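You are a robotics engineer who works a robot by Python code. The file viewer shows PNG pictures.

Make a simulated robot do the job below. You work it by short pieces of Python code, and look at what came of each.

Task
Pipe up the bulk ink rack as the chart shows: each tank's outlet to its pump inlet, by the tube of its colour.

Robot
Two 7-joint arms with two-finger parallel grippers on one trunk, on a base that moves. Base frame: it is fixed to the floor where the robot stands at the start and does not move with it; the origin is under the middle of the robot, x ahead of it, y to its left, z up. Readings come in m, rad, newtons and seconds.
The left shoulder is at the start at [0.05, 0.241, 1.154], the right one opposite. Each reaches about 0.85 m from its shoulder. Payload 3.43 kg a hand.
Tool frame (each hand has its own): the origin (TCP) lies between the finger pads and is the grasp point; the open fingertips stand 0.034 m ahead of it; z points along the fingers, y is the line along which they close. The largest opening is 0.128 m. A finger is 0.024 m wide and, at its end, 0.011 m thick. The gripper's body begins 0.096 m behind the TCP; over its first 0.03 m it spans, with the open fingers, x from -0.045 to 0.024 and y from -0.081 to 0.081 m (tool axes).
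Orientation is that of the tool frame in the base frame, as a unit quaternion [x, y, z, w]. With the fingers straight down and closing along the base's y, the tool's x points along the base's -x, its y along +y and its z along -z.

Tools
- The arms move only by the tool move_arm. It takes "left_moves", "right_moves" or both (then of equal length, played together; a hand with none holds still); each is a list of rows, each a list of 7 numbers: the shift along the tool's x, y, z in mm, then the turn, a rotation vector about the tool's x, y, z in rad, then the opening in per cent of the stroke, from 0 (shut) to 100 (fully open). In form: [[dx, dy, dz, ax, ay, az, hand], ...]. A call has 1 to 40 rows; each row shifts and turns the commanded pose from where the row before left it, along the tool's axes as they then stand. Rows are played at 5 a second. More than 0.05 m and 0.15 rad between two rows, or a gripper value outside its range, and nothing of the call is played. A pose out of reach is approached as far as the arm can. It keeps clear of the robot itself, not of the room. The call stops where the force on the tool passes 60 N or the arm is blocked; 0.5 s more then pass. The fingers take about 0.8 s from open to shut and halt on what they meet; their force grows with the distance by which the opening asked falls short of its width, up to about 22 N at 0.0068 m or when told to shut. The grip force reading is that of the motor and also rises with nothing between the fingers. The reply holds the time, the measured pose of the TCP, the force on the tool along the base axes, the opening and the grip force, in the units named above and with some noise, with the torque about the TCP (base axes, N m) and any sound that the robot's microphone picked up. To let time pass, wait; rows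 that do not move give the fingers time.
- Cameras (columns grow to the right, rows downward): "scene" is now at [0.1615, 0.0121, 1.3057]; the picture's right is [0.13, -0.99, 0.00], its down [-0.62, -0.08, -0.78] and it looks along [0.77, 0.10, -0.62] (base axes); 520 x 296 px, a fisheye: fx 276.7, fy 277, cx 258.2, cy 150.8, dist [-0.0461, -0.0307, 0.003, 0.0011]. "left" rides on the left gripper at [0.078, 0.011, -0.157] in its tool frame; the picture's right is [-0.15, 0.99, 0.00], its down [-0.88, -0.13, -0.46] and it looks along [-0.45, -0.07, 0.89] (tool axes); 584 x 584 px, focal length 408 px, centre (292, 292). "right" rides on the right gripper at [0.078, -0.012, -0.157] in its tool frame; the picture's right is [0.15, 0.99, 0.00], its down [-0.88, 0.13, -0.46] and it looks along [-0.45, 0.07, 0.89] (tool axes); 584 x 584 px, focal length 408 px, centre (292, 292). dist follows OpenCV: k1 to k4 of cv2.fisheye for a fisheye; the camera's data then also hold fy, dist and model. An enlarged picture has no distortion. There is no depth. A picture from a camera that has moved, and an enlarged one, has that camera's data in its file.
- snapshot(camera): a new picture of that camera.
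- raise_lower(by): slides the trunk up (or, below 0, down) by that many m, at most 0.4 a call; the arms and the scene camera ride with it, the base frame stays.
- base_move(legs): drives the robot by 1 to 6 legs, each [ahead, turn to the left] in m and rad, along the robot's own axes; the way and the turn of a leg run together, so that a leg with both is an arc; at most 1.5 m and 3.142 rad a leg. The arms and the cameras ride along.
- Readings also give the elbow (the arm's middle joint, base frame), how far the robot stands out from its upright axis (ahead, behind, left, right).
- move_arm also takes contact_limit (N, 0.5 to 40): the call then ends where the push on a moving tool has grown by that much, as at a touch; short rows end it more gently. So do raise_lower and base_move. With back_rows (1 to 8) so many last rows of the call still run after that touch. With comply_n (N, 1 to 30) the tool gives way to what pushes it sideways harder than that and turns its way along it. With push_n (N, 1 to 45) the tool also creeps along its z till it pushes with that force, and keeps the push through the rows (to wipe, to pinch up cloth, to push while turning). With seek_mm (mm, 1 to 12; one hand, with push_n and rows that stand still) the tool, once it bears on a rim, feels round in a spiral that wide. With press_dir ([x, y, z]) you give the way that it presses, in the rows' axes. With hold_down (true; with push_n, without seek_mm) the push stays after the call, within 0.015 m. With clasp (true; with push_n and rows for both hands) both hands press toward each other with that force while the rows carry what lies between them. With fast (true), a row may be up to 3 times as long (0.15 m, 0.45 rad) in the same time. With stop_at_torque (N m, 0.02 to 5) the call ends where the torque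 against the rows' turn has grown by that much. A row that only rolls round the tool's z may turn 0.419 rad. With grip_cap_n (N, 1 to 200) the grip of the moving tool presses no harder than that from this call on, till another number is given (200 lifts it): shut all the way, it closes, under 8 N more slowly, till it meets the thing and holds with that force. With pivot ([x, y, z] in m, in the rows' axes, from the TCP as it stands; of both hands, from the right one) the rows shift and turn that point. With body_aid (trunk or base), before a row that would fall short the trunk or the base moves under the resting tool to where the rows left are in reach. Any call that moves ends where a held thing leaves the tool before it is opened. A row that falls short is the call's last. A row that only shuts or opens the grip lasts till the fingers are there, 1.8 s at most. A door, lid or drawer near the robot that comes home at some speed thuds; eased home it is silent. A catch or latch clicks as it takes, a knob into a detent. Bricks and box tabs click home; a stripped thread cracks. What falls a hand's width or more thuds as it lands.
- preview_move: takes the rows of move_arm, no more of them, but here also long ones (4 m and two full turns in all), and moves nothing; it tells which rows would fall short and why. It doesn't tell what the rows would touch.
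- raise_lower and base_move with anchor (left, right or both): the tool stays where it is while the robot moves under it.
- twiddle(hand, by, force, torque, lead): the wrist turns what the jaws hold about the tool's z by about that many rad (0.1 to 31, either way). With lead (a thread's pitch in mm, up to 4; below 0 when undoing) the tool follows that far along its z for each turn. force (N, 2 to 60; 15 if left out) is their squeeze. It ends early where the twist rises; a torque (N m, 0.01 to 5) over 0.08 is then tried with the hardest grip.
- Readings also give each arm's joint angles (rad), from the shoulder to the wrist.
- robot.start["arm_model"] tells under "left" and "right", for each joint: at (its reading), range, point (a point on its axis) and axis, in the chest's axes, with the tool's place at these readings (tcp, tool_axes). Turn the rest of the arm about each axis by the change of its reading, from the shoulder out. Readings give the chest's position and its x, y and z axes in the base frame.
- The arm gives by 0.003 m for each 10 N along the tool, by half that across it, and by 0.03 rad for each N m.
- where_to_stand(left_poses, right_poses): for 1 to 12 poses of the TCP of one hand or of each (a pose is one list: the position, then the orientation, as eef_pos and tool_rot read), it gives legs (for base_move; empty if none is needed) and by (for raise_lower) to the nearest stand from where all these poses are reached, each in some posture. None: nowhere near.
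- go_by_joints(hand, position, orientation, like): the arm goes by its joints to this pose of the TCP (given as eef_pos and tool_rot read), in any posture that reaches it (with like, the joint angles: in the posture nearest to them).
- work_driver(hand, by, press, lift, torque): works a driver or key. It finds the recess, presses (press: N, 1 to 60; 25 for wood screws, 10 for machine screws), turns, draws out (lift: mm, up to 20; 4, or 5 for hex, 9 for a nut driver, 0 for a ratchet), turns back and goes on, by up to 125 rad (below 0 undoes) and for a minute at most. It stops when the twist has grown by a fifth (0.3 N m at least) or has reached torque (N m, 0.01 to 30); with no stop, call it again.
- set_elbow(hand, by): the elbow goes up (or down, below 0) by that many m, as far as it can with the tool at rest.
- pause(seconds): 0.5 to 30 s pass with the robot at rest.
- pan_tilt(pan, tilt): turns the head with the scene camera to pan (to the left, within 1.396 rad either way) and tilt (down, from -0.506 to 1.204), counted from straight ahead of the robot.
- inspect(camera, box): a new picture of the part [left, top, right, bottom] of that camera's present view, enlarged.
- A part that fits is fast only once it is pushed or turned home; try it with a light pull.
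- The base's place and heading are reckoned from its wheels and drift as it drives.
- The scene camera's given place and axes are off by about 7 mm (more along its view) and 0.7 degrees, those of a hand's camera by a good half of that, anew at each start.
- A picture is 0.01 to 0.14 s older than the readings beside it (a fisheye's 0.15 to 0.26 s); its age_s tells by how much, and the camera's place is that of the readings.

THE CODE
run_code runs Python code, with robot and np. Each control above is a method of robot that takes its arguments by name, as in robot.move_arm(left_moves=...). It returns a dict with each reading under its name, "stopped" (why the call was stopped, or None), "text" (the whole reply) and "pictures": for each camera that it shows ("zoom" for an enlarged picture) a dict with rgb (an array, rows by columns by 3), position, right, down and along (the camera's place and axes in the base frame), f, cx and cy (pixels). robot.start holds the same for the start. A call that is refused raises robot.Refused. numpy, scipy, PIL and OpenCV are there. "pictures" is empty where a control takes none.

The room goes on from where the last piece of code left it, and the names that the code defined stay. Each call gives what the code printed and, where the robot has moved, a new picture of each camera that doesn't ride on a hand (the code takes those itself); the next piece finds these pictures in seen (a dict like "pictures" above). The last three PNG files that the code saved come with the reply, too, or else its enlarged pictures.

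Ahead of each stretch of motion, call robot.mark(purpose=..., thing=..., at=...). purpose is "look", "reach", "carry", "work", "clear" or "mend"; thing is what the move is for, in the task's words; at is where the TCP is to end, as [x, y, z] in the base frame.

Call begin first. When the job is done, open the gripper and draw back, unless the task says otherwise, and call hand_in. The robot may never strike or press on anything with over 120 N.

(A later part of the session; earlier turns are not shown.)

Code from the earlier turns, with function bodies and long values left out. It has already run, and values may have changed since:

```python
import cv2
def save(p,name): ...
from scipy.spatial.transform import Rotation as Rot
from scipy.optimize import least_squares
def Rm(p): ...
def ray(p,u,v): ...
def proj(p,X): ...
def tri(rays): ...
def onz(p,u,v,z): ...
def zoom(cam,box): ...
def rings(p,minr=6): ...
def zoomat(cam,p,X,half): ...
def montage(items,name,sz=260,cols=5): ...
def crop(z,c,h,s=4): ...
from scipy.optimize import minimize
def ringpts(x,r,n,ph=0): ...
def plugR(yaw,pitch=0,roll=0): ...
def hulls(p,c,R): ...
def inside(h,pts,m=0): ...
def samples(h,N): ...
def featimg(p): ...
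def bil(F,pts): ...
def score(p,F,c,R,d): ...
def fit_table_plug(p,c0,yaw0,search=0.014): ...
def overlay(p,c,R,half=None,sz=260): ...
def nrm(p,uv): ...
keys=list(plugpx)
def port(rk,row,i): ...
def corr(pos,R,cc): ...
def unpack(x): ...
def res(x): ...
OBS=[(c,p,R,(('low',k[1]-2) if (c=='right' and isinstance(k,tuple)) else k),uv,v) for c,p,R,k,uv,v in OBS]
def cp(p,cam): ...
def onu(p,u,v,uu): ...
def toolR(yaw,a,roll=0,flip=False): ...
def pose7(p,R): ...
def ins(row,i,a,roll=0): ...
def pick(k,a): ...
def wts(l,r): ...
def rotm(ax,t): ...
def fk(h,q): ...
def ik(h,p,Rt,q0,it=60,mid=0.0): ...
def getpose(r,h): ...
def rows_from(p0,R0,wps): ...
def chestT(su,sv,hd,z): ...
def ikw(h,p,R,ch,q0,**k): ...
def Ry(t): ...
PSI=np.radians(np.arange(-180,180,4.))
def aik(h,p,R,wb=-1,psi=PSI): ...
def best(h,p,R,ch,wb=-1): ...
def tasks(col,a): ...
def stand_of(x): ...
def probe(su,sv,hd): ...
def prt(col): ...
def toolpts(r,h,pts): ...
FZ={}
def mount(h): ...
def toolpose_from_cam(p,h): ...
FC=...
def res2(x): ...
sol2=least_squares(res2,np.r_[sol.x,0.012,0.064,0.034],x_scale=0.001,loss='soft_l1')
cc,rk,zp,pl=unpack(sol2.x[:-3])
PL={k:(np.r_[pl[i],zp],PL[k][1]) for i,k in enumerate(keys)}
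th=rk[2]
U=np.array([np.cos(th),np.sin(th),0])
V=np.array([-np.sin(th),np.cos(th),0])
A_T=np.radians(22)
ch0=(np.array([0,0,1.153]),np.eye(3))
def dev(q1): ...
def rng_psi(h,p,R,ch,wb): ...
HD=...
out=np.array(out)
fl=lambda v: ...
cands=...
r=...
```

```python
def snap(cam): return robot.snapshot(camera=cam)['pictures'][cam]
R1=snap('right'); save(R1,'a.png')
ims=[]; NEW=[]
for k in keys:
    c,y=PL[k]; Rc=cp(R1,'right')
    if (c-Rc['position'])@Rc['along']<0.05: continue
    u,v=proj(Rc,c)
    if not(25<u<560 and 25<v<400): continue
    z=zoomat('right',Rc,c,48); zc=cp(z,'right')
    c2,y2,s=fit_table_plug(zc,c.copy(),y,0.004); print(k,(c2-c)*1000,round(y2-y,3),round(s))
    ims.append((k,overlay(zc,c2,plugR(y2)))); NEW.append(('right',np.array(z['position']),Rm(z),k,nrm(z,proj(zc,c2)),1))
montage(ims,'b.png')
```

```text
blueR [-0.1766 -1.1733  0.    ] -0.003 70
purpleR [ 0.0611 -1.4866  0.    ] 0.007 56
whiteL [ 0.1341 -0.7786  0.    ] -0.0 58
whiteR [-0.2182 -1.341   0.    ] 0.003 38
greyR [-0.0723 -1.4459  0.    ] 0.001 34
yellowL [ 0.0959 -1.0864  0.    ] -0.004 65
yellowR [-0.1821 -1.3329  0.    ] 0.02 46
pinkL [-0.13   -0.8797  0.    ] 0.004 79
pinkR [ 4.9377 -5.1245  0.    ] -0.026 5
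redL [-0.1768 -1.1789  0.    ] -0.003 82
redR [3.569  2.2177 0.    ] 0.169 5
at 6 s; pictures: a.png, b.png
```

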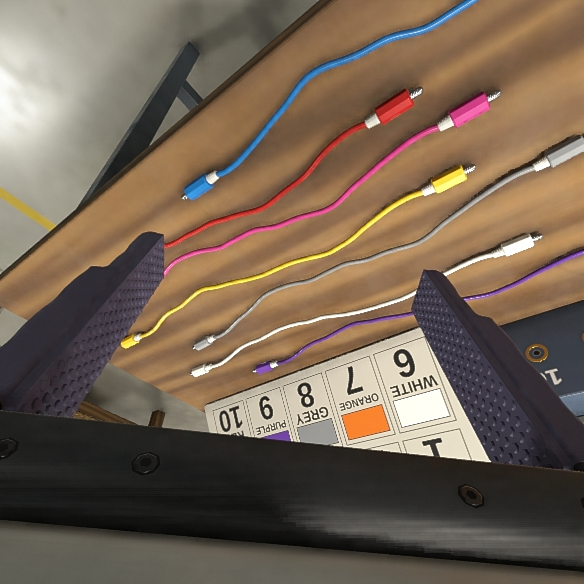

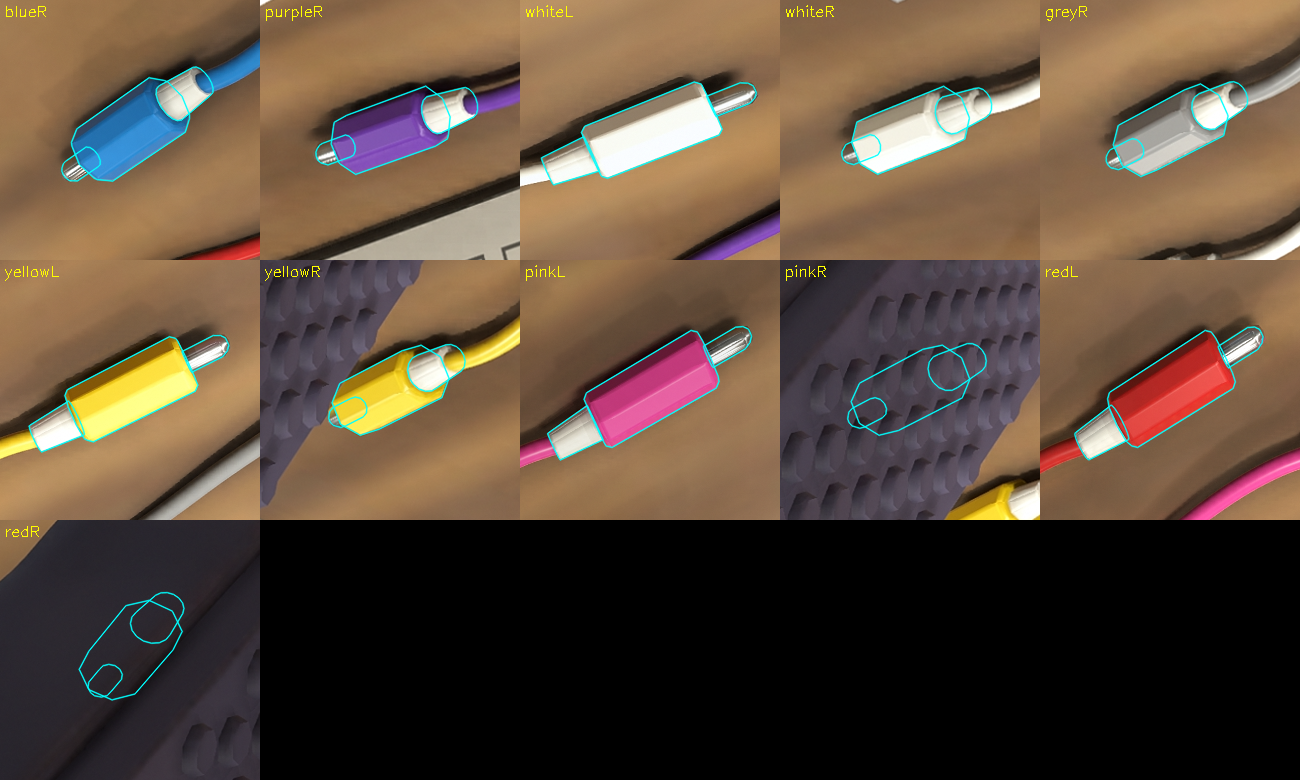

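```python
OB=[o[:5]+(0,) for o in OBS]+[o[:5]+(0,) for o in NEW if o[3] not in('pinkR','redR','yellowR')]
def Rz(t): c,s=np.cos(t),np.sin(t); return np.array([[c,-s,0],[s,c,0],[0,0,1.]])
class M: pass
M.cc={k:v.copy() for k,v in cc.items()}; M.rk=np.array([rk[0]*U[0]+rk[1]*U[1],rk[0]*V[0]+rk[1]*V[1],0.930,0.056,0.05,1.030]); M.zp=0.8865
M.pl={k:np.array([PL[k][0]@U,PL[k][0]@V]) for k in keys}; M.yaw={k:PL[k][1]-th for k in keys}; M.st=[np.array([0,0,th])]; M.fg=sol2.x[-3:].copy(); M.s=0
def feat(k,rk_=None,pl_=None,zp_=None):
    rk_=M.rk if rk_ is None else rk_
    if isinstance(k,tuple): return np.array([rk_[0]+(rk_[4] if k[0]=='up' else 0),rk_[1]+(4.5-k[1])*rk_[3],rk_[2] if k[0]=='low' else rk_[5]])
    return np.r_[(M.pl if pl_ is None else pl_)[k],M.zp if zp_ is None else zp_]
def toW(F,s=None):
    t=M.st[M.s if s is None else s]; return np.array(F)@Rz(t[2]).T+np.r_[t[:2],0]
def toF(X,s=None):
    t=M.st[M.s if s is None else s]; return (np.array(X)-np.r_[t[:2],0])@Rz(t[2])
def cp(p,cam):
    q=dict(p); pos,R=corr(np.array(p['position']),Rm(p),M.cc[cam]); q['position']=pos; q['right'],q['down'],q['along']=R; return q
CAMS=('scene','left','right')
def ba(verbose=True):
    ci=np.array([CAMS.index(o[0]) for o in OB]); POS=np.array([o[1] for o in OB]); RR_=np.array([o[2] for o in OB]); UV=np.array([o[4] for o in OB]); si=np.array([o[5] for o in OB])
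    allk=keys+[(r_,i) for r_ in('low','up') for i in range(10)]; ki=np.array([allk.index(o[3]) for o in OB]); ns=len(M.st)
    def un(x): return x[:18].reshape(3,6),x[18:24],x[24],x[25:28],x[28:68].reshape(20,2),x[68:].reshape(ns,3)
    def rs(x):
        c_,rk_,zp_,fg,pl_,st=un(x); i=np.arange(10); vv=rk_[1]+(4.5-i)*rk_[3]
        F=np.vstack([np.c_[pl_,np.full(20,zp_)],np.c_[np.full(10,rk_[0]),vv,np.full(10,rk_[2])],np.c_[np.full(10,rk_[0]+rk_[4]),vv,np.full(10,rk_[5])]])[ki]
        t=st[si]; c,s=np.cos(t[:,2]),np.sin(t[:,2]); X=np.c_[c*F[:,0]-s*F[:,1]+t[:,0],s*F[:,0]+c*F[:,1]+t[:,1],F[:,2]]
        C=np.einsum('nij,nj->ni',RR_,X-POS)-c_[ci,:3]; C=np.einsum('nji,nj->ni',Rot.from_rotvec(c_[:,3:]).as_matrix()[ci],C)
        sig=np.hypot(0.0005,0.00025/C[:,2])
        r=[((C[:,:2]/C[:,2:]-UV)/sig[:,None]).ravel(),(c_/(np.array([1,.7,.7])[:,None]*np.array([.005,.005,.008,.007,.007,.007]))).ravel(),st[0,:2]/1e-5]
        for (h,sg),pts in FC.items():
            t_,M_=mount(h); p2,R2=corr(t_,M_,c_[CAMS.index(h)])
            for sx,uv in zip((1,-1),pts):
                c=R2@(np.array([sx*fg[0],sg*fg[1],fg[2]])-p2); r.append((c[:2]/c[2]-nrm(FZ[(h,sg)],uv))/0.0012)
        r.append((fg-[0.012,0.064,0.034])/[0.0007,0.0005,0.0005]); r.append((st[1:]-np.array(M.st)[1:]).ravel()/0.1)
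        return np.concatenate(r)
    x0=np.r_[np.concatenate([M.cc[c] for c in CAMS]),M.rk,M.zp,M.fg,np.array([M.pl[k] for k in keys]).ravel(),np.array(M.st).ravel()]
    so=least_squares(rs,x0,x_scale=0.001,loss='soft_l1',max_nfev=40); c_,rk_,zp_,fg,pl_,st=un(so.x)
    M.cc={c:c_[i] for i,c in enumerate(CAMS)}; M.rk=rk_; M.zp=zp_; M.fg=fg; M.pl={k:pl_[i] for i,k in enumerate(keys)}; M.st=list(st)
    r=rs(so.x)[:2*len(OB)].reshape(-1,2); M.r=r
    if verbose: print('cc mm/mrad',(c_*1000).round(1),'rk',rk_,'zp',round(zp_,4),'fg',fg,'st',st[-1],'rms',np.sqrt((r**2).mean()).round(2),[(o[0],o[3],o[5],e.round(1)) for o,e in zip(OB,r) if np.abs(e).max()>2.5])
ba()
def stance(r):
    c=toF(r['chest position']); ax=np.array(r['chest axes'])[0]; return np.r_[c,np.arctan2(ax[1],ax[0])-M.st[M.s][2]]
print(stance(r))
# legs: turn right, straight, arc, turn left
h0=-0.80; st0=stance(r); goal=np.array([0.172,-0.14])
def endp(x):
    h0,d1=x[0],x[1]; p=st0[:2]+d1*np.array([np.cos(h0),np.sin(h0)]); dh=-0.25-h0; ch_=0.10*np.sin(dh/2)/(dh/2); return p+ch_*np.array([np.cos(h0+dh/2),np.sin(h0+dh/2)])-goal
x=least_squares(endp,[h0,0.12]).x; legs=[[0,x[0]-st0[3]],[x[1],0],[0.10,-0.25-x[0]],[0,0.55]]; print(legs)
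robot.mark(purpose='reach',thing='green tube',at=fl(toW(feat('greenR'))+[0,0,0.03]))
r=robot.base_move(legs=[fl(l) for l in legs]); print(r['text']); print(stance(r))
robot.mark(purpose='look',thing='ink rack and tubes',at=fl(r['right_eef_pos']))
r=robot.pan_tilt(pan=-0.1,tilt=1.0); print(r['text'])
```

```text
cc mm/mrad [[ 6.7  6.4  8.8  4.7  4.1 -0.6]
 [-1.5  1.4  0.5  6.7 -1.   1.8]
 [-0.8 -7.1 -1.3  2.1 -0.2  3.6]] rk [ 0.7528 -0.0156  0.9309  0.0558  0.0501  1.0306] zp 0.8883 fg [0.0118 0.0649 0.034 ] st [-0.      0.      0.1823] rms 0.21 []
[-0.0005 -0.      1.1526 -0.1823]
[[0, np.float64(-0.621082330989877)], [np.float64(0.12554910643929784), 0], [0.1, np.float64(0.5534210905008754)], [0, 0.55]]
clock: 12.5
left_eef_pos: [0.5412, 0.1759, 1.2726]
left_tool_rot: [-0.237, 0.971, -0.001, 0.0]
left_ft_force: [0.9, -0.8, 0.2]
left_ft_torque: [0.0, -0.02, 0.01]
left_opening: 0.128
left_finger_force: 0.1
left_joint angles: [2.356, 0.258, -1.641, 1.1, -0.918, 2.012, -2.176]
left_elbow: [0.3005, 0.2875, 1.3692]
right_eef_pos: [0.7143, -0.1186, 1.0807]
right_tool_rot: [0.06, 0.98, -0.012, 0.19]
right_ft_force: [-0.5, 0.3, -0.1]
right_ft_torque: [0.02, -0.02, -0.03]
right_opening: 0.128
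right_finger_force: 0.1
right_joint angles: [2.122, 0.862, -1.73, 2.014, -1.518, 1.716, -1.447]
right_elbow: [0.6228, -0.4071, 1.264]
trunk travel left (down, up): [-0.325, 0.076]
robot x, y, heading: [0.1997, -0.1025, 0.475]
stands out: [0.511, 0.28, 0.366, 0.527]
chest position: [0.1987, -0.1035, 1.1536]
chest axes: [[0.8885, 0.4588, 0.0], [-0.4588, 0.8885, 0.0003], [0.0001, -0.0003, 1.0]]
head pan, tilt: [0.131, 0.674]
[ 0.1766 -0.1378  1.1536  0.2943]
clock: 13.7
left_eef_pos: [0.5397, 0.1759, 1.2715]
left_tool_rot: [-0.237, 0.971, -0.001, 0.0]
left_ft_force: [0.4, -0.8, 0.1]
left_ft_torque: [-0.03, -0.01, 0.01]
left_opening: 0.128
left_finger_force: 0.0
left_joint angles: [2.356, 0.258, -1.641, 1.1, -0.918, 2.012, -2.176]
left_elbow: [0.3005, 0.2875, 1.3692]
right_eef_pos: [0.713, -0.1188, 1.0807]
right_tool_rot: [0.059, 0.98, -0.011, 0.19]
right_ft_force: [-0.3, 0.0, -0.5]
right_ft_torque: [-0.02, 0.0, -0.02]
right_opening: 0.128
right_finger_force: 0.1
right_joint angles: [2.122, 0.862, -1.73, 2.014, -1.518, 1.716, -1.447]
right_elbow: [0.6228, -0.4071, 1.264]
trunk travel left (down, up): [-0.325, 0.076]
robot x, y, heading: [0.1997, -0.1025, 0.475]
stands out: [0.511, 0.28, 0.366, 0.526]
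chest position: [0.1986, -0.1032, 1.1536]
chest axes: [[0.8883, 0.4592, 0.0], [-0.4592, 0.8883, 0.0], [0.0, 0.0, 1.0]]
head pan, tilt: [-0.099, 1.002]
at 14 s; pictures: scene
```

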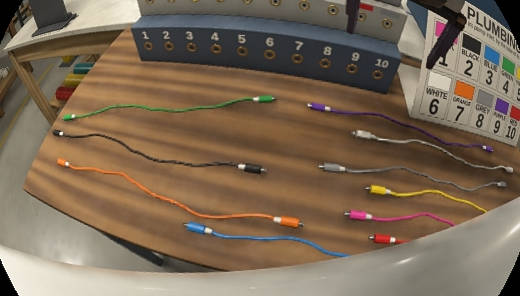

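```python
ONTABLE=set(keys); FILLED=set()
def observe(cam,plugs=True,ports=True,only=None,search=0.003,tol=0.004,add=True,show=None,P=None):
    P=snap(cam) if P is None else P; Pc=cp(P,cam); H,W=P['rgb'].shape[:2]; half=24 if cam=='scene' else 48; ims=[]; got=[]
    def vis(X):
        d=(X-Pc['position']); dep=d@Pc['along']
        if dep<0.05 or dep/np.linalg.norm(d)<0.45: return False
        u,v=proj(Pc,X); return 10<u<W-10 and 8<v<(H-10 if cam=='scene' else 440)
    if ports:
        for row in('low','up'):
            for i in range(10):
                if (row,i) in FILLED: continue
                X=toW(feat((row,i)))
                if not vis(X): continue
                z=zoomat(cam,Pc,X,half); zc=cp(z,cam); c=proj(zc,X); dep=(X-zc['position'])@zc['along']
                rs=rings(z)
                if not rs: continue
                b=min(rs,key=lambda r:np.linalg.norm(r['ring']-c)); e=(b['ring']-c)*dep/z['f']
                if np.linalg.norm(e)<tol and np.linalg.norm(b['ring']-b['hole'])*dep/z['f']<0.0005:
                    got.append((cam,np.array(z['position']),Rm(z),(row,i),nrm(z,b['hole']),M.s)); print((row,i+1),(e*1000).round(1),end='; ')
    if plugs:
        for k in keys:
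            if k not in ONTABLE or (only and k not in only): continue
            X=toW(feat(k)); y=M.yaw[k]+M.st[M.s][2]
            if not vis(X): continue
            dep=(X-Pc['position'])@Pc['along']; z=zoomat(cam,Pc,X,max(half,Pc['f']*0.032/dep)); zc=cp(z,cam)
            c2,y2,s=fit_table_plug(zc,X.copy(),y,search); ok=s>28 and abs(y2-y)<0.04 and np.linalg.norm(c2-X)<tol
            print(k,((c2-X)[:2]*1000).round(1),round(y2-y,3),round(s),'' if ok else 'X',end='; ')
            ims.append((k,overlay(zc,c2,plugR(y2))))
            if ok: got.append((cam,np.array(z['position']),Rm(z),k,nrm(z,proj(zc,c2)),M.s))
    print()
    if add: OB.extend(got)
    if show and ims: montage(ims,show)
    return P,got
M.st.append(M.st[-1].copy()); M.s=1
S1,_=observe('scene',search=0.006,tol=0.012,show='a.png'); print(S1['position'])
ba()
P,_=observe('right'); save(P,'b.png'); P,_=observe('left'); save(P,'c.png'); ba(); print(stance(r))
```

```text
('low', 1) [ 7.6 -3.8]; ('low', 2) [ 7.  -3.5]; ('low', 3) [ 6.4 -3.4]; ('low', 4) [ 5.8 -3.1]; ('low', 5) [ 5.3 -3. ]; ('low', 6) [ 4.9 -2.7]; ('low', 7) [ 4.4 -2.5]; ('low', 8) [ 4.1 -2.3]; ('low', 9) [ 3.7 -2. ]; ('low', 10) [ 3.5 -1.8]; ('up', 8) [ 4.3 -1.4]; ('up', 10) [ 3.5 -1.2]; greenL [ 9.9 -1.3] -0.015 60 ; greenR [ 5.9 -2.3] -0.013 66 ; blackL [ -0.3 -16.9] 0.074 14 X; blackR [ 5.1 -1. ] -0.065 32 X; orangeL [9.7 0.4] -0.028 37 ; orangeR [5.4 0.1] -0.011 68 ; blueL [6.6 0.6] -0.016 65 ; blueR [-5.8 -3.5] 0.004 1 X; purpleL [ 5.  -2.1] -0.008 67 ; purpleR [ 1.6 -2.6] -0.013 74 ; whiteL [ 4.3 -1.8] -0.01 51 ; whiteR [ 1.  -2.7] -0.004 53 ; greyL [ 5. -1.] -0.011 46 ; greyR [ 1.6 -2.2] -0.006 44 ; yellowL [ 4.3 -0.8] -0.01 57 ; pinkL [ 4.6 -0.4] -0.01 65 ; redL [ 3.9 -0.2] -0.001 77 ; 
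[ 0.3302 -0.0437  1.278 ]
cc mm/mrad [[ 6.7  7.3  7.6  4.9  2.7 -1.8]
 [-1.9  2.  -0.3  9.3  0.6  0.5]
 [-1.  -7.  -2.   3.2  0.5  1.6]] rk [ 0.752  -0.0158  0.9305  0.0559  0.0499  1.0304] zp 0.8878 fg [0.0118 0.0652 0.0342] st [0.0056 0.0037 0.1751] rms 0.3 []
('low', 7) [1.  0.9]; ('low', 8) [0.8 1.1]; ('low', 9) [0.8 1.3]; ('low', 10) [0.9 1.5]; ('up', 9) [0.8 1.3]; ('up', 10) [1.  1.3]; purpleL [1.1 0.7] 0.005 71 ; whiteL [1.3 0.3] 0.003 44 ; 
('low', 1) [ 1.5 -0.3]; ('low', 2) [ 1.3 -0.3]; ('low', 3) [ 1.2 -0.1]; ('low', 4) [1.1 0. ]; ('low', 5) [1.  0.1]; ('low', 6) [1.  0.3]; ('low', 8) [0.9 0.6]; ('low', 9) [0.9 0.7]; ('low', 10) [0.9 0.9]; ('up', 2) [1.4 0.3]; ('up', 3) [1.2 0.3]; ('up', 4) [1.2 0.4]; ('up', 5) [1.2 0.5]; ('up', 6) [1.1 0.6]; ('up', 9) [1.2 1. ]; greenL [-1.3  0.4] -0.011 60 ; greenR [-0.2  1.1] 0.002 58 ; blackL [-1.4  0. ] 0.0 27 X; blackR [0.  0.7] 0.026 27 X; orangeL [-1.   0.5] -0.014 52 ; orangeR [-0.3  0.4] -0.0 70 ; purpleL [0.2 1. ] 0.004 66 ; whiteL [0.3 0.7] 0.001 38 ; greyL [0.1 0.6] -0.001 43 ; pinkL [-0.1  0.3] 0.0 75 ; 
cc mm/mrad [[ 6.   7.4  6.5  5.6  2.5 -3.4]
 [-2.1  1.7 -1.4  8.3  1.7 -0.5]
 [-0.9 -7.4 -2.8  1.8  0.3  1. ]] rk [ 0.7527 -0.0172  0.9307  0.056   0.0501  1.0308] zp 0.888 fg [0.0119 0.0656 0.0345] st [0.0054 0.0035 0.1789] rms 0.52 []
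[ 0.1711 -0.1393  1.1536  0.2982]
at 14 s; pictures: a.png, b.png, c.png
```

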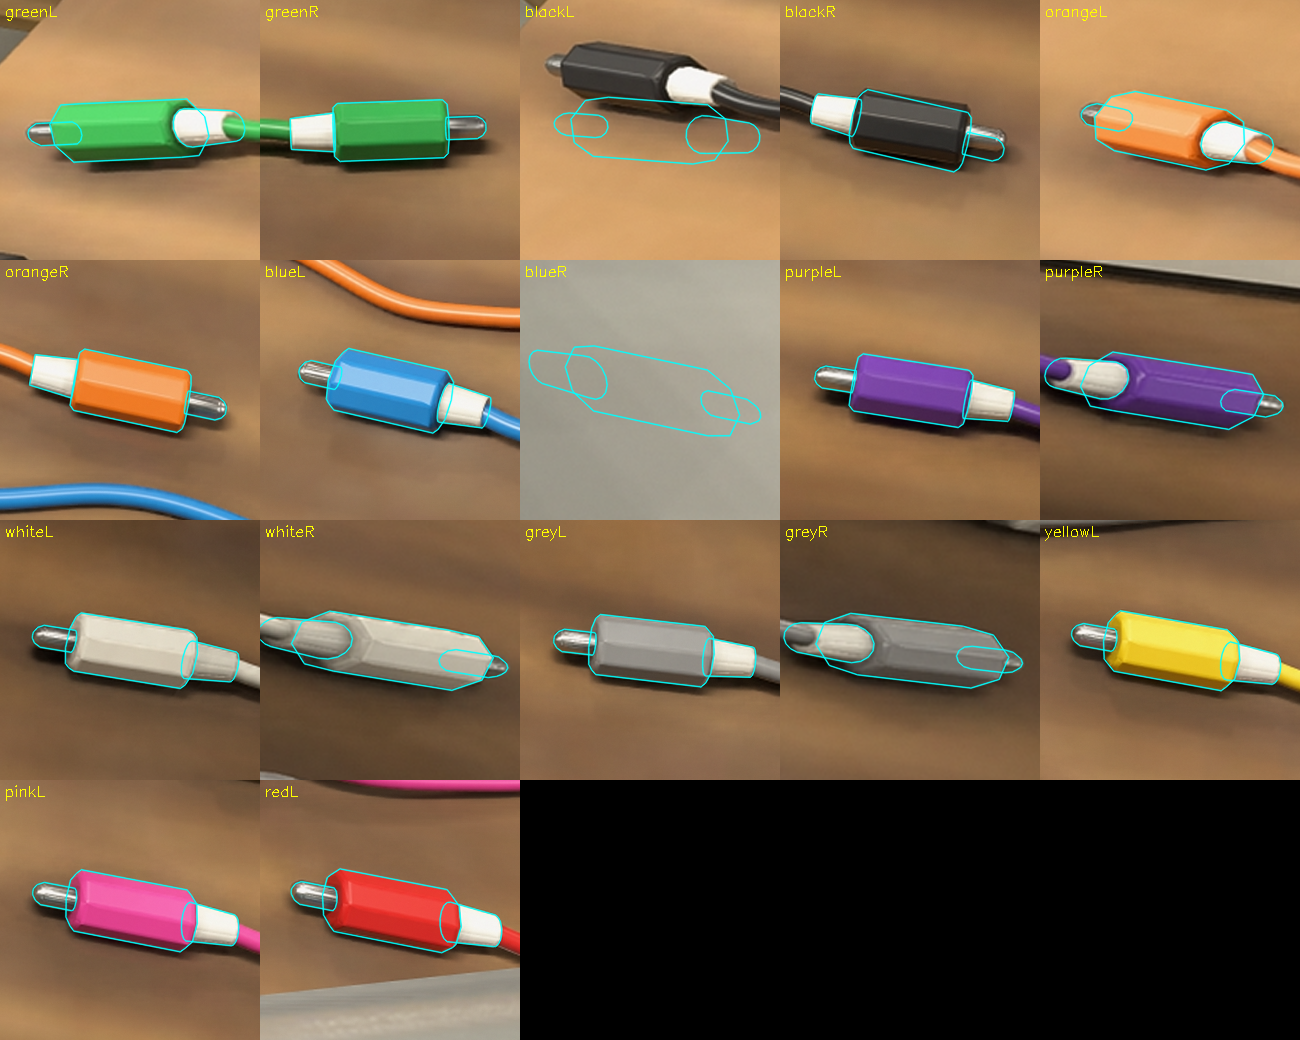

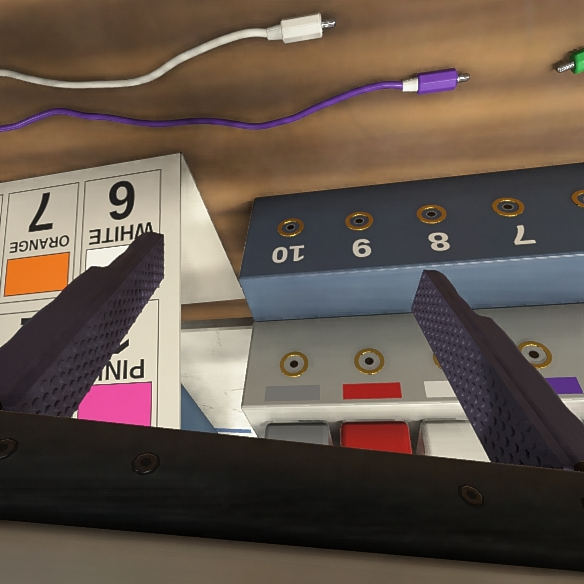

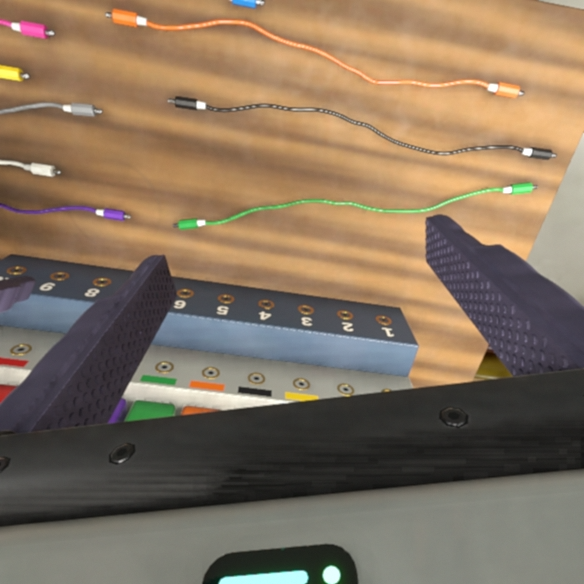

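```python
def ba(verbose=True):
    ci=np.array([CAMS.index(o[0]) for o in OB]); POS=np.array([o[1] for o in OB]); RR_=np.array([o[2] for o in OB]); UV=np.array([o[4] for o in OB]); si=np.array([o[5] for o in OB])
    vk=[(o[0],)+tuple(np.round(o[1],5)) for o in OB]; vs=sorted(set(vk)); vi=np.array([vs.index(v) for v in vk]); nv=len(vs)
    allk=keys+[(r_,i) for r_ in('low','up') for i in range(10)]; ki=np.array([allk.index(o[3]) for o in OB]); ns=len(M.st)
    def un(x): return x[:18].reshape(3,6),x[18:24],x[24],x[25:28],x[28:68].reshape(20,2),x[68:68+3*ns].reshape(ns,3),x[68+3*ns:].reshape(nv,6)
    def rs(x):
        c_,rk_,zp_,fg,pl_,st,vn=un(x); i=np.arange(10); vv=rk_[1]+(4.5-i)*rk_[3]
        F=np.vstack([np.c_[pl_,np.full(20,zp_)],np.c_[np.full(10,rk_[0]),vv,np.full(10,rk_[2])],np.c_[np.full(10,rk_[0]+rk_[4]),vv,np.full(10,rk_[5])]])[ki]
        t=st[si]; c,s=np.cos(t[:,2]),np.sin(t[:,2]); X=np.c_[c*F[:,0]-s*F[:,1]+t[:,0],s*F[:,0]+c*F[:,1]+t[:,1],F[:,2]]
        C=np.einsum('nij,nj->ni',RR_,X-POS)-c_[ci,:3]-vn[vi,:3]; C=C-np.cross(vn[vi,3:],C); C=np.einsum('nji,nj->ni',Rot.from_rotvec(c_[:,3:]).as_matrix()[ci],C)
        sig=np.hypot(0.0003,0.00012/C[:,2])
        r=[((C[:,:2]/C[:,2:]-UV)/sig[:,None]).ravel(),(c_/(np.array([1,.7,.7])[:,None]*np.array([.005,.005,.008,.007,.007,.007]))).ravel(),st[0,:2]/1e-5,(vn/np.array([.0006]*3+[.0015]*3)).ravel()]
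        for (h,sg),pts in FC.items():
            t_,M_=mount(h); p2,R2=corr(t_,M_,c_[CAMS.index(h)])
            for sx,uv in zip((1,-1),pts):
                c=R2@(np.array([sx*fg[0],sg*fg[1],fg[2]])-p2); r.append((c[:2]/c[2]-nrm(FZ[(h,sg)],uv))/0.0012)
        r.append((fg-[0.012,0.064,0.034])/[0.0007,0.0005,0.0005]); r.append((st[1:]-np.array(M.st)[1:]).ravel()/0.1)
        return np.concatenate(r)
    x0=np.r_[np.concatenate([M.cc[c] for c in CAMS]),M.rk,M.zp,M.fg,np.array([M.pl[k] for k in keys]).ravel(),np.array(M.st).ravel(),np.zeros(6*nv)]
    so=least_squares(rs,x0,x_scale=0.001,loss='soft_l1',f_scale=2,max_nfev=25); c_,rk_,zp_,fg,pl_,st,vn=un(so.x)
    M.cc={c:c_[i] for i,c in enumerate(CAMS)}; M.rk=rk_; M.zp=zp_; M.fg=fg; M.pl={k:pl_[i] for i,k in enumerate(keys)}; M.st=list(st); M.vn=dict(zip(vs,vn))
    r=rs(so.x)[:2*len(OB)].reshape(-1,2); M.r=r
    if verbose: print('cc mm/mrad',(c_*1000).round(1),'rk',rk_,'zp',round(zp_,4),'fg',fg,'st',st[-1],'rms',np.sqrt((r**2).mean()).round(2),'view noise',(vn.std(0)*1000).round(2),[(o[0],o[3],o[5],e.round(1)) for o,e in zip(OB,r) if np.abs(e).max()>3])
ba()
from scipy.interpolate import PchipInterpolator, CubicSpline
HS=('left','right')
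dT=np.array([-np.cos(A_T),0,np.sin(A_T)]); uT=np.array([-np.sin(A_T),0,-np.cos(A_T)])
G0=np.array([0,0,0.034])+0.002*dT+0.0013*uT
G={h:G0.copy() for h in HS}
CMD={}; OPEN={h:100. for h in HS}
def sync(r,gain=1.0):
    for h in HS:
        p,R=getpose(r,h)
        if gain<1 and h in CMD:
            p0,R0_=CMD[h]; e=Rot.from_matrix(R0_.T@R).as_rotvec()
            if np.linalg.norm(p-p0)<0.004 and np.linalg.norm(e)<0.02: p=p0+gain*(p-p0); R=R0_@Rot.from_rotvec(gain*e).as_matrix()
            else: print('  resync',h,((p-p0)*1000).round(1),e.round(3))
        CMD[h]=(p,R)
sync(r)
# a hand state is [u,v,z of the plug point, yaw, tilt, roll, opening] in the rack's frame
def st2pose(h,s):
    R=toolR(s[3]+M.st[M.s][2],s[4],s[5]); return toW(s[:3])-R@G[h],R
def pose2st(h,p,R,g):
    RF=Rz(-M.st[M.s][2])@R; c=toF(p+R@G[h]); d=RF@dT; y0=np.arctan2(d[1],d[0])
    x=least_squares(lambda x:Rot.from_matrix(toolR(*x).T@RF).as_rotvec(),[y0,A_T,0]).x; return np.r_[c,x,g]
def cur(h): return pose2st(h,*CMD[h],OPEN[h])
def bez(P,s):
    P=[np.array(p,float) for p in P]
    while len(P)>1: P=[a*(1-s)+b*s for a,b in zip(P[:-1],P[1:])]
    return P[0]
def plan(ctrl,vmax=0.04,wmax=0.13,nmin=2,ease=(1,1)):
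    """ctrl: hand -> Bezier control states after the present one"""
    C={h:[cur(h)]+[np.array(s,float) for s in c] for h,c in ctrl.items()}; ss=np.linspace(0,1,121); cost=np.full(120,1e-4)
    for h,c in C.items():
        PR=[st2pose(h,bez(c,s)) for s in ss]; p=np.array([x[0] for x in PR]); Rr=Rot.from_matrix(np.array([x[1] for x in PR]))
        cost=np.maximum(cost,np.maximum(np.linalg.norm(np.diff(p,axis=0),axis=1)/vmax,(Rr[:-1].inv()*Rr[1:]).magnitude()/wmax))
    cum=np.r_[0,np.cumsum(cost)]; N=max(nmin,1)
    while True:
        k=np.arange(N)+0.5; w=np.minimum(1,np.minimum(k/2.0 if ease[0] else 9,(N-k)/2.5 if ease[1] else 9))
        if w.sum()>=cum[-1]: break
        N+=1
    sv=np.interp(np.cumsum(w)/w.sum()*cum[-1],cum,ss)
    return {h:[(*st2pose(h,bez(c,s)),float(np.clip(bez(c,s)[6],0,100))) for s in sv] for h,c in C.items()}
def torows(W): return {h+'_moves':rows_from(*CMD[h],w) for h,w in W.items()}
def preview(W):
    x=robot.preview_move(**torows(W)); print('preview:',len(list(W.values())[0]),'rows;',x['text']); return x
def brief(r):
    print('t',r['clock'],'stopped:',r['stopped'])
    for h in HS: print(' ',h,pose2st(h,*getpose(r,h),0)[:6].round(4),'F',np.round(r[h+'_ft_force'],1),'open',r[h+'_opening'],'grip',r[h+'_finger_force'],'q',np.round(r[h+'_joint angles'],2))
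    known=('clock','left_','right_','trunk travel','robot x','stands out','chest ','head pan')
    for l in r['text'].split('\n'):
        if not l.startswith(known): print('  >>',l)
def run(W,**kw):
    global r
    r=robot.move_arm(**torows(W),**kw)
    for h,w in W.items(): CMD[h]=w[-1][:2]; OPEN[h]=w[-1][2]
    sync(r,1.0 if r['stopped'] else 0.3); brief(r); return r
def mark(purpose,thing,h,s): robot.mark(purpose=purpose,thing=thing,at=fl(st2pose(h,s)[0]))
def plugst(k,dz=0,g=20): return np.r_[M.pl[k],M.zp+dz,M.yaw[k],A_T,0,g]
def add(s,**k):
    s=np.array(s,float)
    for n,v in k.items(): s['u v z yaw tilt roll g'.split().index(n)]+=v
    return s
print(cur('left'),cur('right'))
hl,hr=plugst('greenL',0.04),plugst('greenR',0.04)
cl,cr=cur('left'),cur('right')
W=plan({'left':[add((cl+hl)/2,z=0.0,v=0.05),add(hl,z=0.08),hl],'right':[add((cr+hr)/2,u=-0.03,z=0.04,g=-20),add(hr,z=0.07,u=-0.01),hr]})
preview(W)
```

```text
cc mm/mrad [[ 6.4  7.3  8.9  7.   3.8 -2.5]
 [-1.6  1.3  0.6  5.6 -0.6  1.3]
 [-0.4 -7.4 -1.   0.6 -1.9  2.4]] rk [ 0.7534 -0.0173  0.9306  0.0559  0.0499  1.0304] zp 0.8875 fg [0.0117 0.0648 0.0339] st [0.0058 0.0042 0.1772] rms 0.27 view noise [0.26 0.12 0.32 0.61 0.4  0.51] []
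[  0.558    0.0755   1.238    0.3016  -0.0005  -0.0019 100.    ] [  0.6885  -0.25     1.0505  -0.2973   0.383    0.0009 100.    ]
preview: 16 rows; every row is in reach
at 14 s; pictures: scene
```

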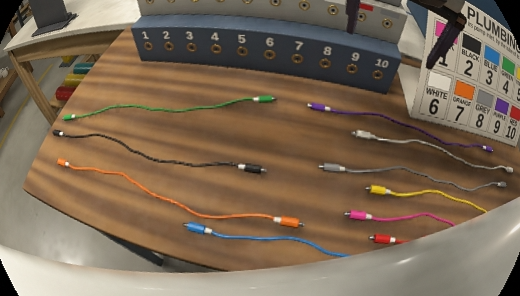

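```python
def boxpts(x,y,z,n=(2,5,2)): return np.array(np.meshgrid(np.linspace(*x,n[0]),np.linspace(*y,n[1]),np.linspace(*z,n[2]))).reshape(3,-1).T
def handpts(h,g):
    o=0.064*g/100; sg=1 if h=='left' else -1
    P=[boxpts((-.012,.012),(s*o,s*(o+.011)),(0,.034),(2,2,3)) for s in(-1,1)]+[boxpts((-.012,.012),(s*o,s*(o+.02)),(-.096,-.01),(2,2,4)) for s in(-1,1)]
    P+=[boxpts((-.045,.024),(-.081,.081),(-.126,-.096),(3,7,2)),boxpts((-.048,.04),(-.081,.081),(-.15,-.126),(2,5,2)),boxpts((.055,.10),(sg*.011-.025,sg*.011+.025),(-.19,-.145),(2,2,2)),boxpts((-.045,.045),(-.045,.045),(-.28,-.16),(2,2,3))]
    return np.vstack(P)
def sdbox(F,lo,hi):
    q=np.maximum(np.array(lo)-F,F-np.array(hi)); return (np.linalg.norm(np.maximum(q,0),axis=1)+np.minimum(q.max(1),0)).min()
def clear(W,quiet=False):
    u0=M.rk[0]; out={}
    n=len(list(W.values())[0]); pts={}
    for h in HS:
        w=W.get(h,[(*CMD[h],OPEN[h])]*n); pts[h]=[toF(p+handpts(h,g)@R.T) for p,R,g in w]
        if h not in W: continue
        F=np.vstack(pts[h]); m=(F[:,1]<-0.33)&(F[:,2]<1.17)
        d=dict(table=F[:,2].min()-(M.zp-0.0065),low=sdbox(F,(u0,-.305,0),(1,.27,.985)),up=sdbox(F,(u0+.05,-.305,0),(1,.27,1.064)),tank=sdbox(F,(u0+.077,-.30,0),(1,.265,1.21)),chart=((0.705+0.58*(F[m,2]-0.88)-F[m,0])*0.865).min() if m.any() else 1)
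        if FILLED: d['plugs']=min(sdbox(F,feat(k)-[.036,.007,.007],feat(k)+[0,.007,.007]) for k in FILLED)
        out[h]={k:int(round(v*1000)) for k,v in d.items()}
    out['hands']=int(1000*min(np.linalg.norm(a[:,None]-b[None],axis=2).min() for a,b in zip(pts['left'],pts['right'])))
    if not quiet: print('clear mm',out)
    return out
clear(W)
robot.mark(purpose='look',thing='tank outlets',at=fl(CMD['right'][0]))
robot.pan_tilt(pan=-0.1,tilt=0.84)
mark('reach','green tube','left',plugst('greenL'))
run(W)
for h in HS: save(snap(h),h+'.png')
```

```text
clear mm {'left': {'table': 41, 'low': 125, 'up': 146, 'tank': 172, 'chart': 1000}, 'right': {'table': 41, 'low': 55, 'up': 58, 'tank': 85, 'chart': 1000}, 'hands': 87}
t 18.8 stopped: None
  left [ 0.5546  0.3754  0.9282  1.8481  0.3824 -0.0008] F [-0.8 -0.4  0.8] open 0.026 grip 0.0 q [ 2.03  0.73 -2.19  1.53 -1.52  1.53 -0.91]
  right [ 0.6677 -0.0539  0.9264 -1.3183  0.3901 -0.0007] F [-0.3 -0.9  0.1] open 0.0259 grip 0.0 q [ 1.82 -0.02 -1.9   1.14 -1.36  1.74 -0.44]
  >> left joints allow a turn about the tool's z of: [2.094, -3.84]
  >> right joints allow a turn about the tool's z of: [3.491, -2.443]
at 19 s; pictures: scene, left.png, right.png
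```

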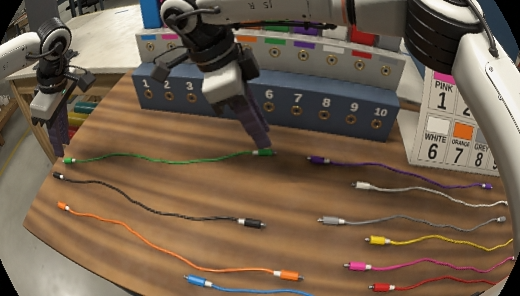

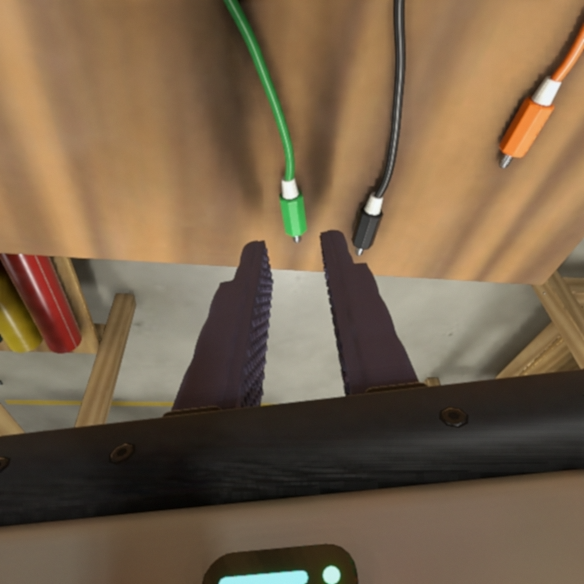

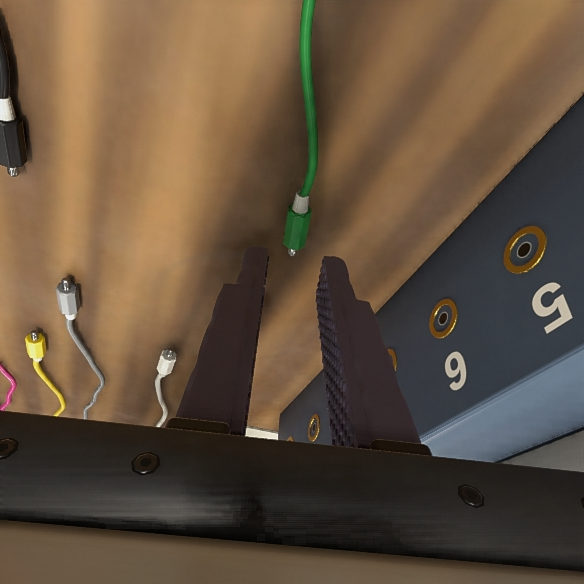

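```python
Pl,g1=observe('left',show='a.png'); Pr,g2=observe('right',show='b.png'); ba()
def plug_in_tool(h,k,P=None):
    P=snap(h) if P is None else P; Pc=cp(P,h); X=toW(feat(k)); y=M.yaw[k]+M.st[M.s][2]
    z=zoomat(h,Pc,X,56); zc=cp(z,h); c2,y2,s=fit_table_plug(zc,X.copy(),y,0.003)
    p,R=toolpose_from_cam(P,h); return c2,y2,s,p,R,overlay(zc,c2,plugR(y2),sz=400)
for h,k in(('left','greenL'),('right','greenR')):
    c2,y2,s,p,R,im=plug_in_tool(h,k); print(h,toF(c2),y2-M.st[M.s][2],s,'cam-based state',pose2st(h,p,R,0),'cmd',cur(h))
```

```text
greenL [0.3 1.6] -0.008 66 ; blackL [1.  1.4] 0.074 23 X; orangeL [0.2 1.9] -0.026 57 ; 
('low', 5) [-0.1  0.8]; ('low', 6) [-0.1  0.7]; ('low', 9) [0.1 0.6]; greenR [ 0.7 -1.1] 0.004 61 ; purpleL [3.4 0.3] 0.25 11 X; whiteL [ 0.7 -1.3] -0.002 28 ; greyL [ 0.8 -1.4] -0.008 33 ; yellowL [ 0.8 -1.6] -0.008 47 ; 
cc mm/mrad [[ 6.   6.9  7.8  6.8  4.3 -1.8]
 [-1.5  1.4 -0.6  5.9 -0.9  1.6]
 [-0.4 -7.4 -2.2  0.4 -2.2  3.1]] rk [ 0.7533 -0.0166  0.9312  0.056   0.05    1.0312] zp 0.8882 fg [0.0118 0.0651 0.0338] st [0.006  0.0043 0.1761] rms 0.27 view noise [0.19 0.23 0.37 0.55 0.49 0.54] []
left [0.5537 0.378  0.8882] 1.8376563038117129 66.3480916098996 cam-based state [0.5545 0.3779 0.9296 1.8454 0.3818 0.0004 0.    ] cmd [ 0.5533  0.3767  0.9277  1.8467  0.3835 -0.0002 20.    ]
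right [ 0.6692 -0.0535  0.8882] -1.3096936957616099 62.01789164719602 cam-based state [ 0.6693 -0.0548  0.9271 -1.3137  0.388  -0.0023  0.    ] cmd [ 0.6685 -0.053   0.9272 -1.3135  0.3858 -0.0002 20.    ]
at 19 s; pictures: a.png, b.png
```

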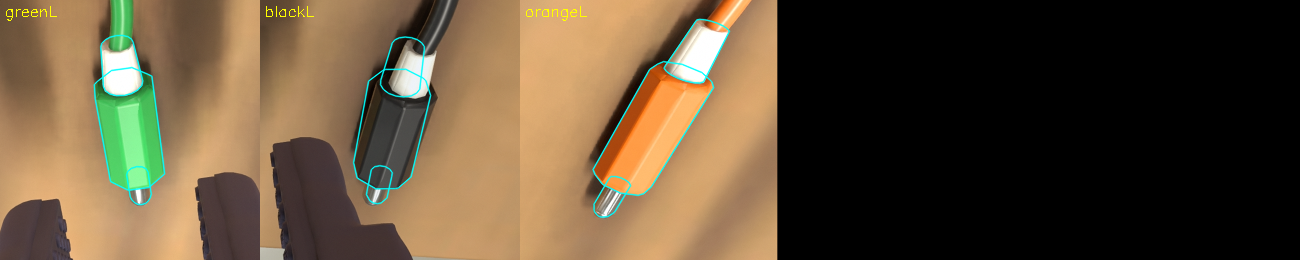

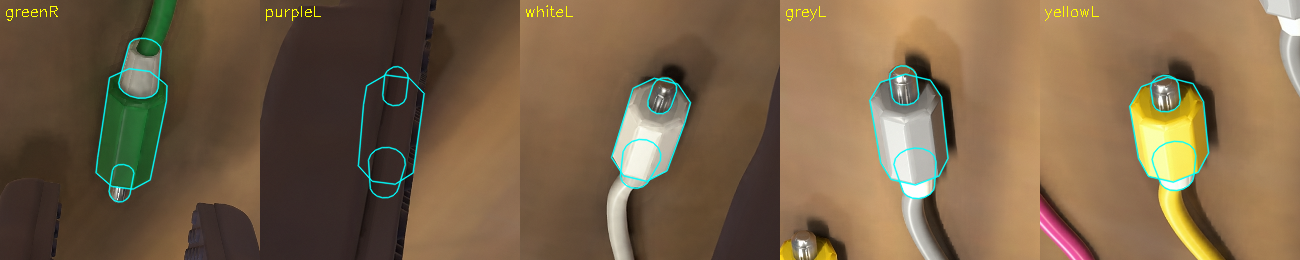

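```python
gl,gr=plugst('greenL'),plugst('greenR'); gl[3]-=0.005
W=plan({'left':[gl],'right':[gr]},vmax=0.02)
run(W,contact_limit=4)
def grip(hs,g,n=1,**kw): return run({h:[(*CMD[h],g)]*n for h in hs},**kw)
if not r['stopped']:
    grip(HS,0)
for h in HS: save(zoom(h,[232,190,352,310]),h+'.png')
```

```text
t 21.0 stopped: None
  left [ 0.5544  0.3761  0.89    1.8406  0.3865 -0.0015] F [-0.1  0.1 -1.2] open 0.026 grip 0.0 q [ 1.92  0.75 -2.15  1.53 -1.6   1.49 -0.88]
  right [ 0.6708 -0.0539  0.8878 -1.3152  0.3893  0.0006] F [ 0.  -0.4 -0.6] open 0.0259 grip 0.1 q [ 1.75 -0.03 -1.93  1.14 -1.4   1.68 -0.42]
  >> left joints allow a turn about the tool's z of: [2.094, -3.84]
  >> right joints allow a turn about the tool's z of: [3.491, -2.443]
t 21.8 stopped: None
  left [ 0.5543  0.376   0.8899  1.839   0.3863 -0.0012] F [ 0.6  0.1 -0.3] open 0.0128 grip 22.0 q [ 1.92  0.75 -2.15  1.53 -1.6   1.49 -0.88]
  right [ 0.6709 -0.0537  0.888  -1.3125  0.3821  0.0003] F [ 0.5 -0.4  0.3] open 0.0127 grip 22.2 q [ 1.75 -0.03 -1.93  1.14 -1.4   1.68 -0.42]
  >> left joints allow a turn about the tool's z of: [2.094, -3.84]
  >> right joints allow a turn about the tool's z of: [3.491, -2.443]
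at 22 s; pictures: scene, left.png, right.png
```

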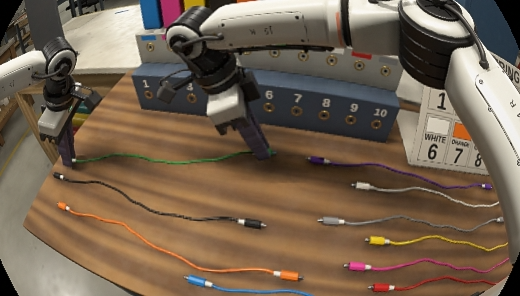

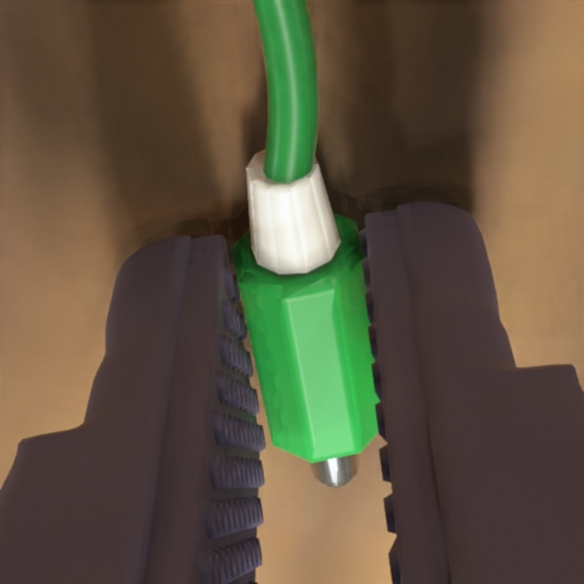

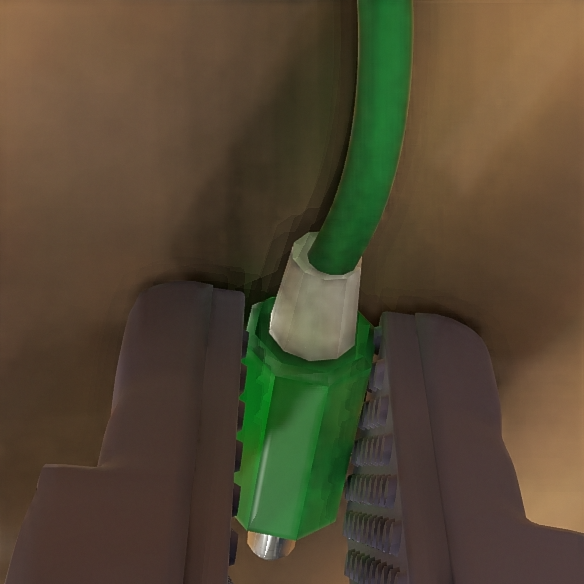

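```python
def toolcam(z,h):
    t,Mm=mount(h); p2,R2=corr(t,Mm,M.cc[h]); q=dict(z); q['position']=p2; q['right'],q['down'],q['along']=R2; return q
RT0=np.c_[dT,np.cross(uT,dT),uT]   # plug axes in the tool frame
def inhand_pose(x): return G0+RT0@(np.array(x[:3])/1000), RT0@plugR(np.radians(x[4]),np.radians(x[3]))
def handzoom(h):
    t,Mm=mount(h); p2,R2=corr(t,Mm,M.cc[h]); c=R2@(G0-p2); u,v=292+407.7*c[:2]/c[2]; return toolcam(zoom(h,[u-50,v-52,u+50,v+48]),h)
def fit_inhand(z,x0,free,prior=None):
    F0=featimg(z).astype(np.float32); F0[...,3]*=2; mmpx=z['f']/200; x=np.array(x0,float); free=list(free)
    for sg,d in((0.5,0.8),(0.15,0.3)):
        F=cv2.GaussianBlur(F0,(0,0),sg*mmpx)
        def f(y):
            xx=x.copy(); xx[free]=y; return -score(z,F,*inhand_pose(xx),d*mmpx)/mmpx+(0 if prior is None else (((xx-x0)/prior)**2).sum()*0.5)
        n=len(free); o=minimize(f,x[free],method='Nelder-Mead',options=dict(initial_simplex=x[free]+np.vstack([np.zeros(n),np.eye(n)*sg*2]),xatol=0.02,fatol=0.005,maxfev=600)); x[free]=o.x
    return x,-o.fun
IH={};IZ={}; ims=[]
for h in HS:
    P=snap(h); zc=pose2st(h,*toolpose_from_cam(P,h),0); ze=cur(h); print(h,zc,ze)
    dz=(M.zp-(0.4*zc[2]+0.6*ze[2]))*1000
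    z=handzoom(h); IZ[h]=z
    x,s=fit_inhand(z,[0,0,dz,0,0],(0,1,4)); print(' fixed height',x.round(2),round(s,1)); IH[h]=x; ims.append((h,overlay(z,*inhand_pose(x),half=290,sz=580)))
    x2,s=fit_inhand(z,x,(0,1,2,3,4)); print(' free',x2.round(2),round(s,1)); ims.append((h+' free',overlay(z,*inhand_pose(x2),half=290,sz=580)))
montage(ims,'a.png',580,2)
```

```text
left [ 0.5524  0.3778  0.8899  1.841   0.3826 -0.0026  0.    ] [ 0.5538  0.3768  0.8891  1.8396  0.3852 -0.0007  0.    ]
 fixed height [-1.29  0.1  -1.22  0.    0.05] 52.4
 free [ 1.12 -0.11 -3.64 -0.25 -0.04] 55.3
right [ 0.6702 -0.055   0.8889 -1.3152  0.3843  0.0012  0.    ] [ 0.6699 -0.0534  0.8881 -1.3133  0.3845  0.0002  0.    ]
 fixed height [-1.5  -0.31 -0.18  0.   -0.35] 46.0
 free [ 1.89  0.19 -3.37 -2.27 -0.23] 48.3
at 22 s; pictures: a.png
```

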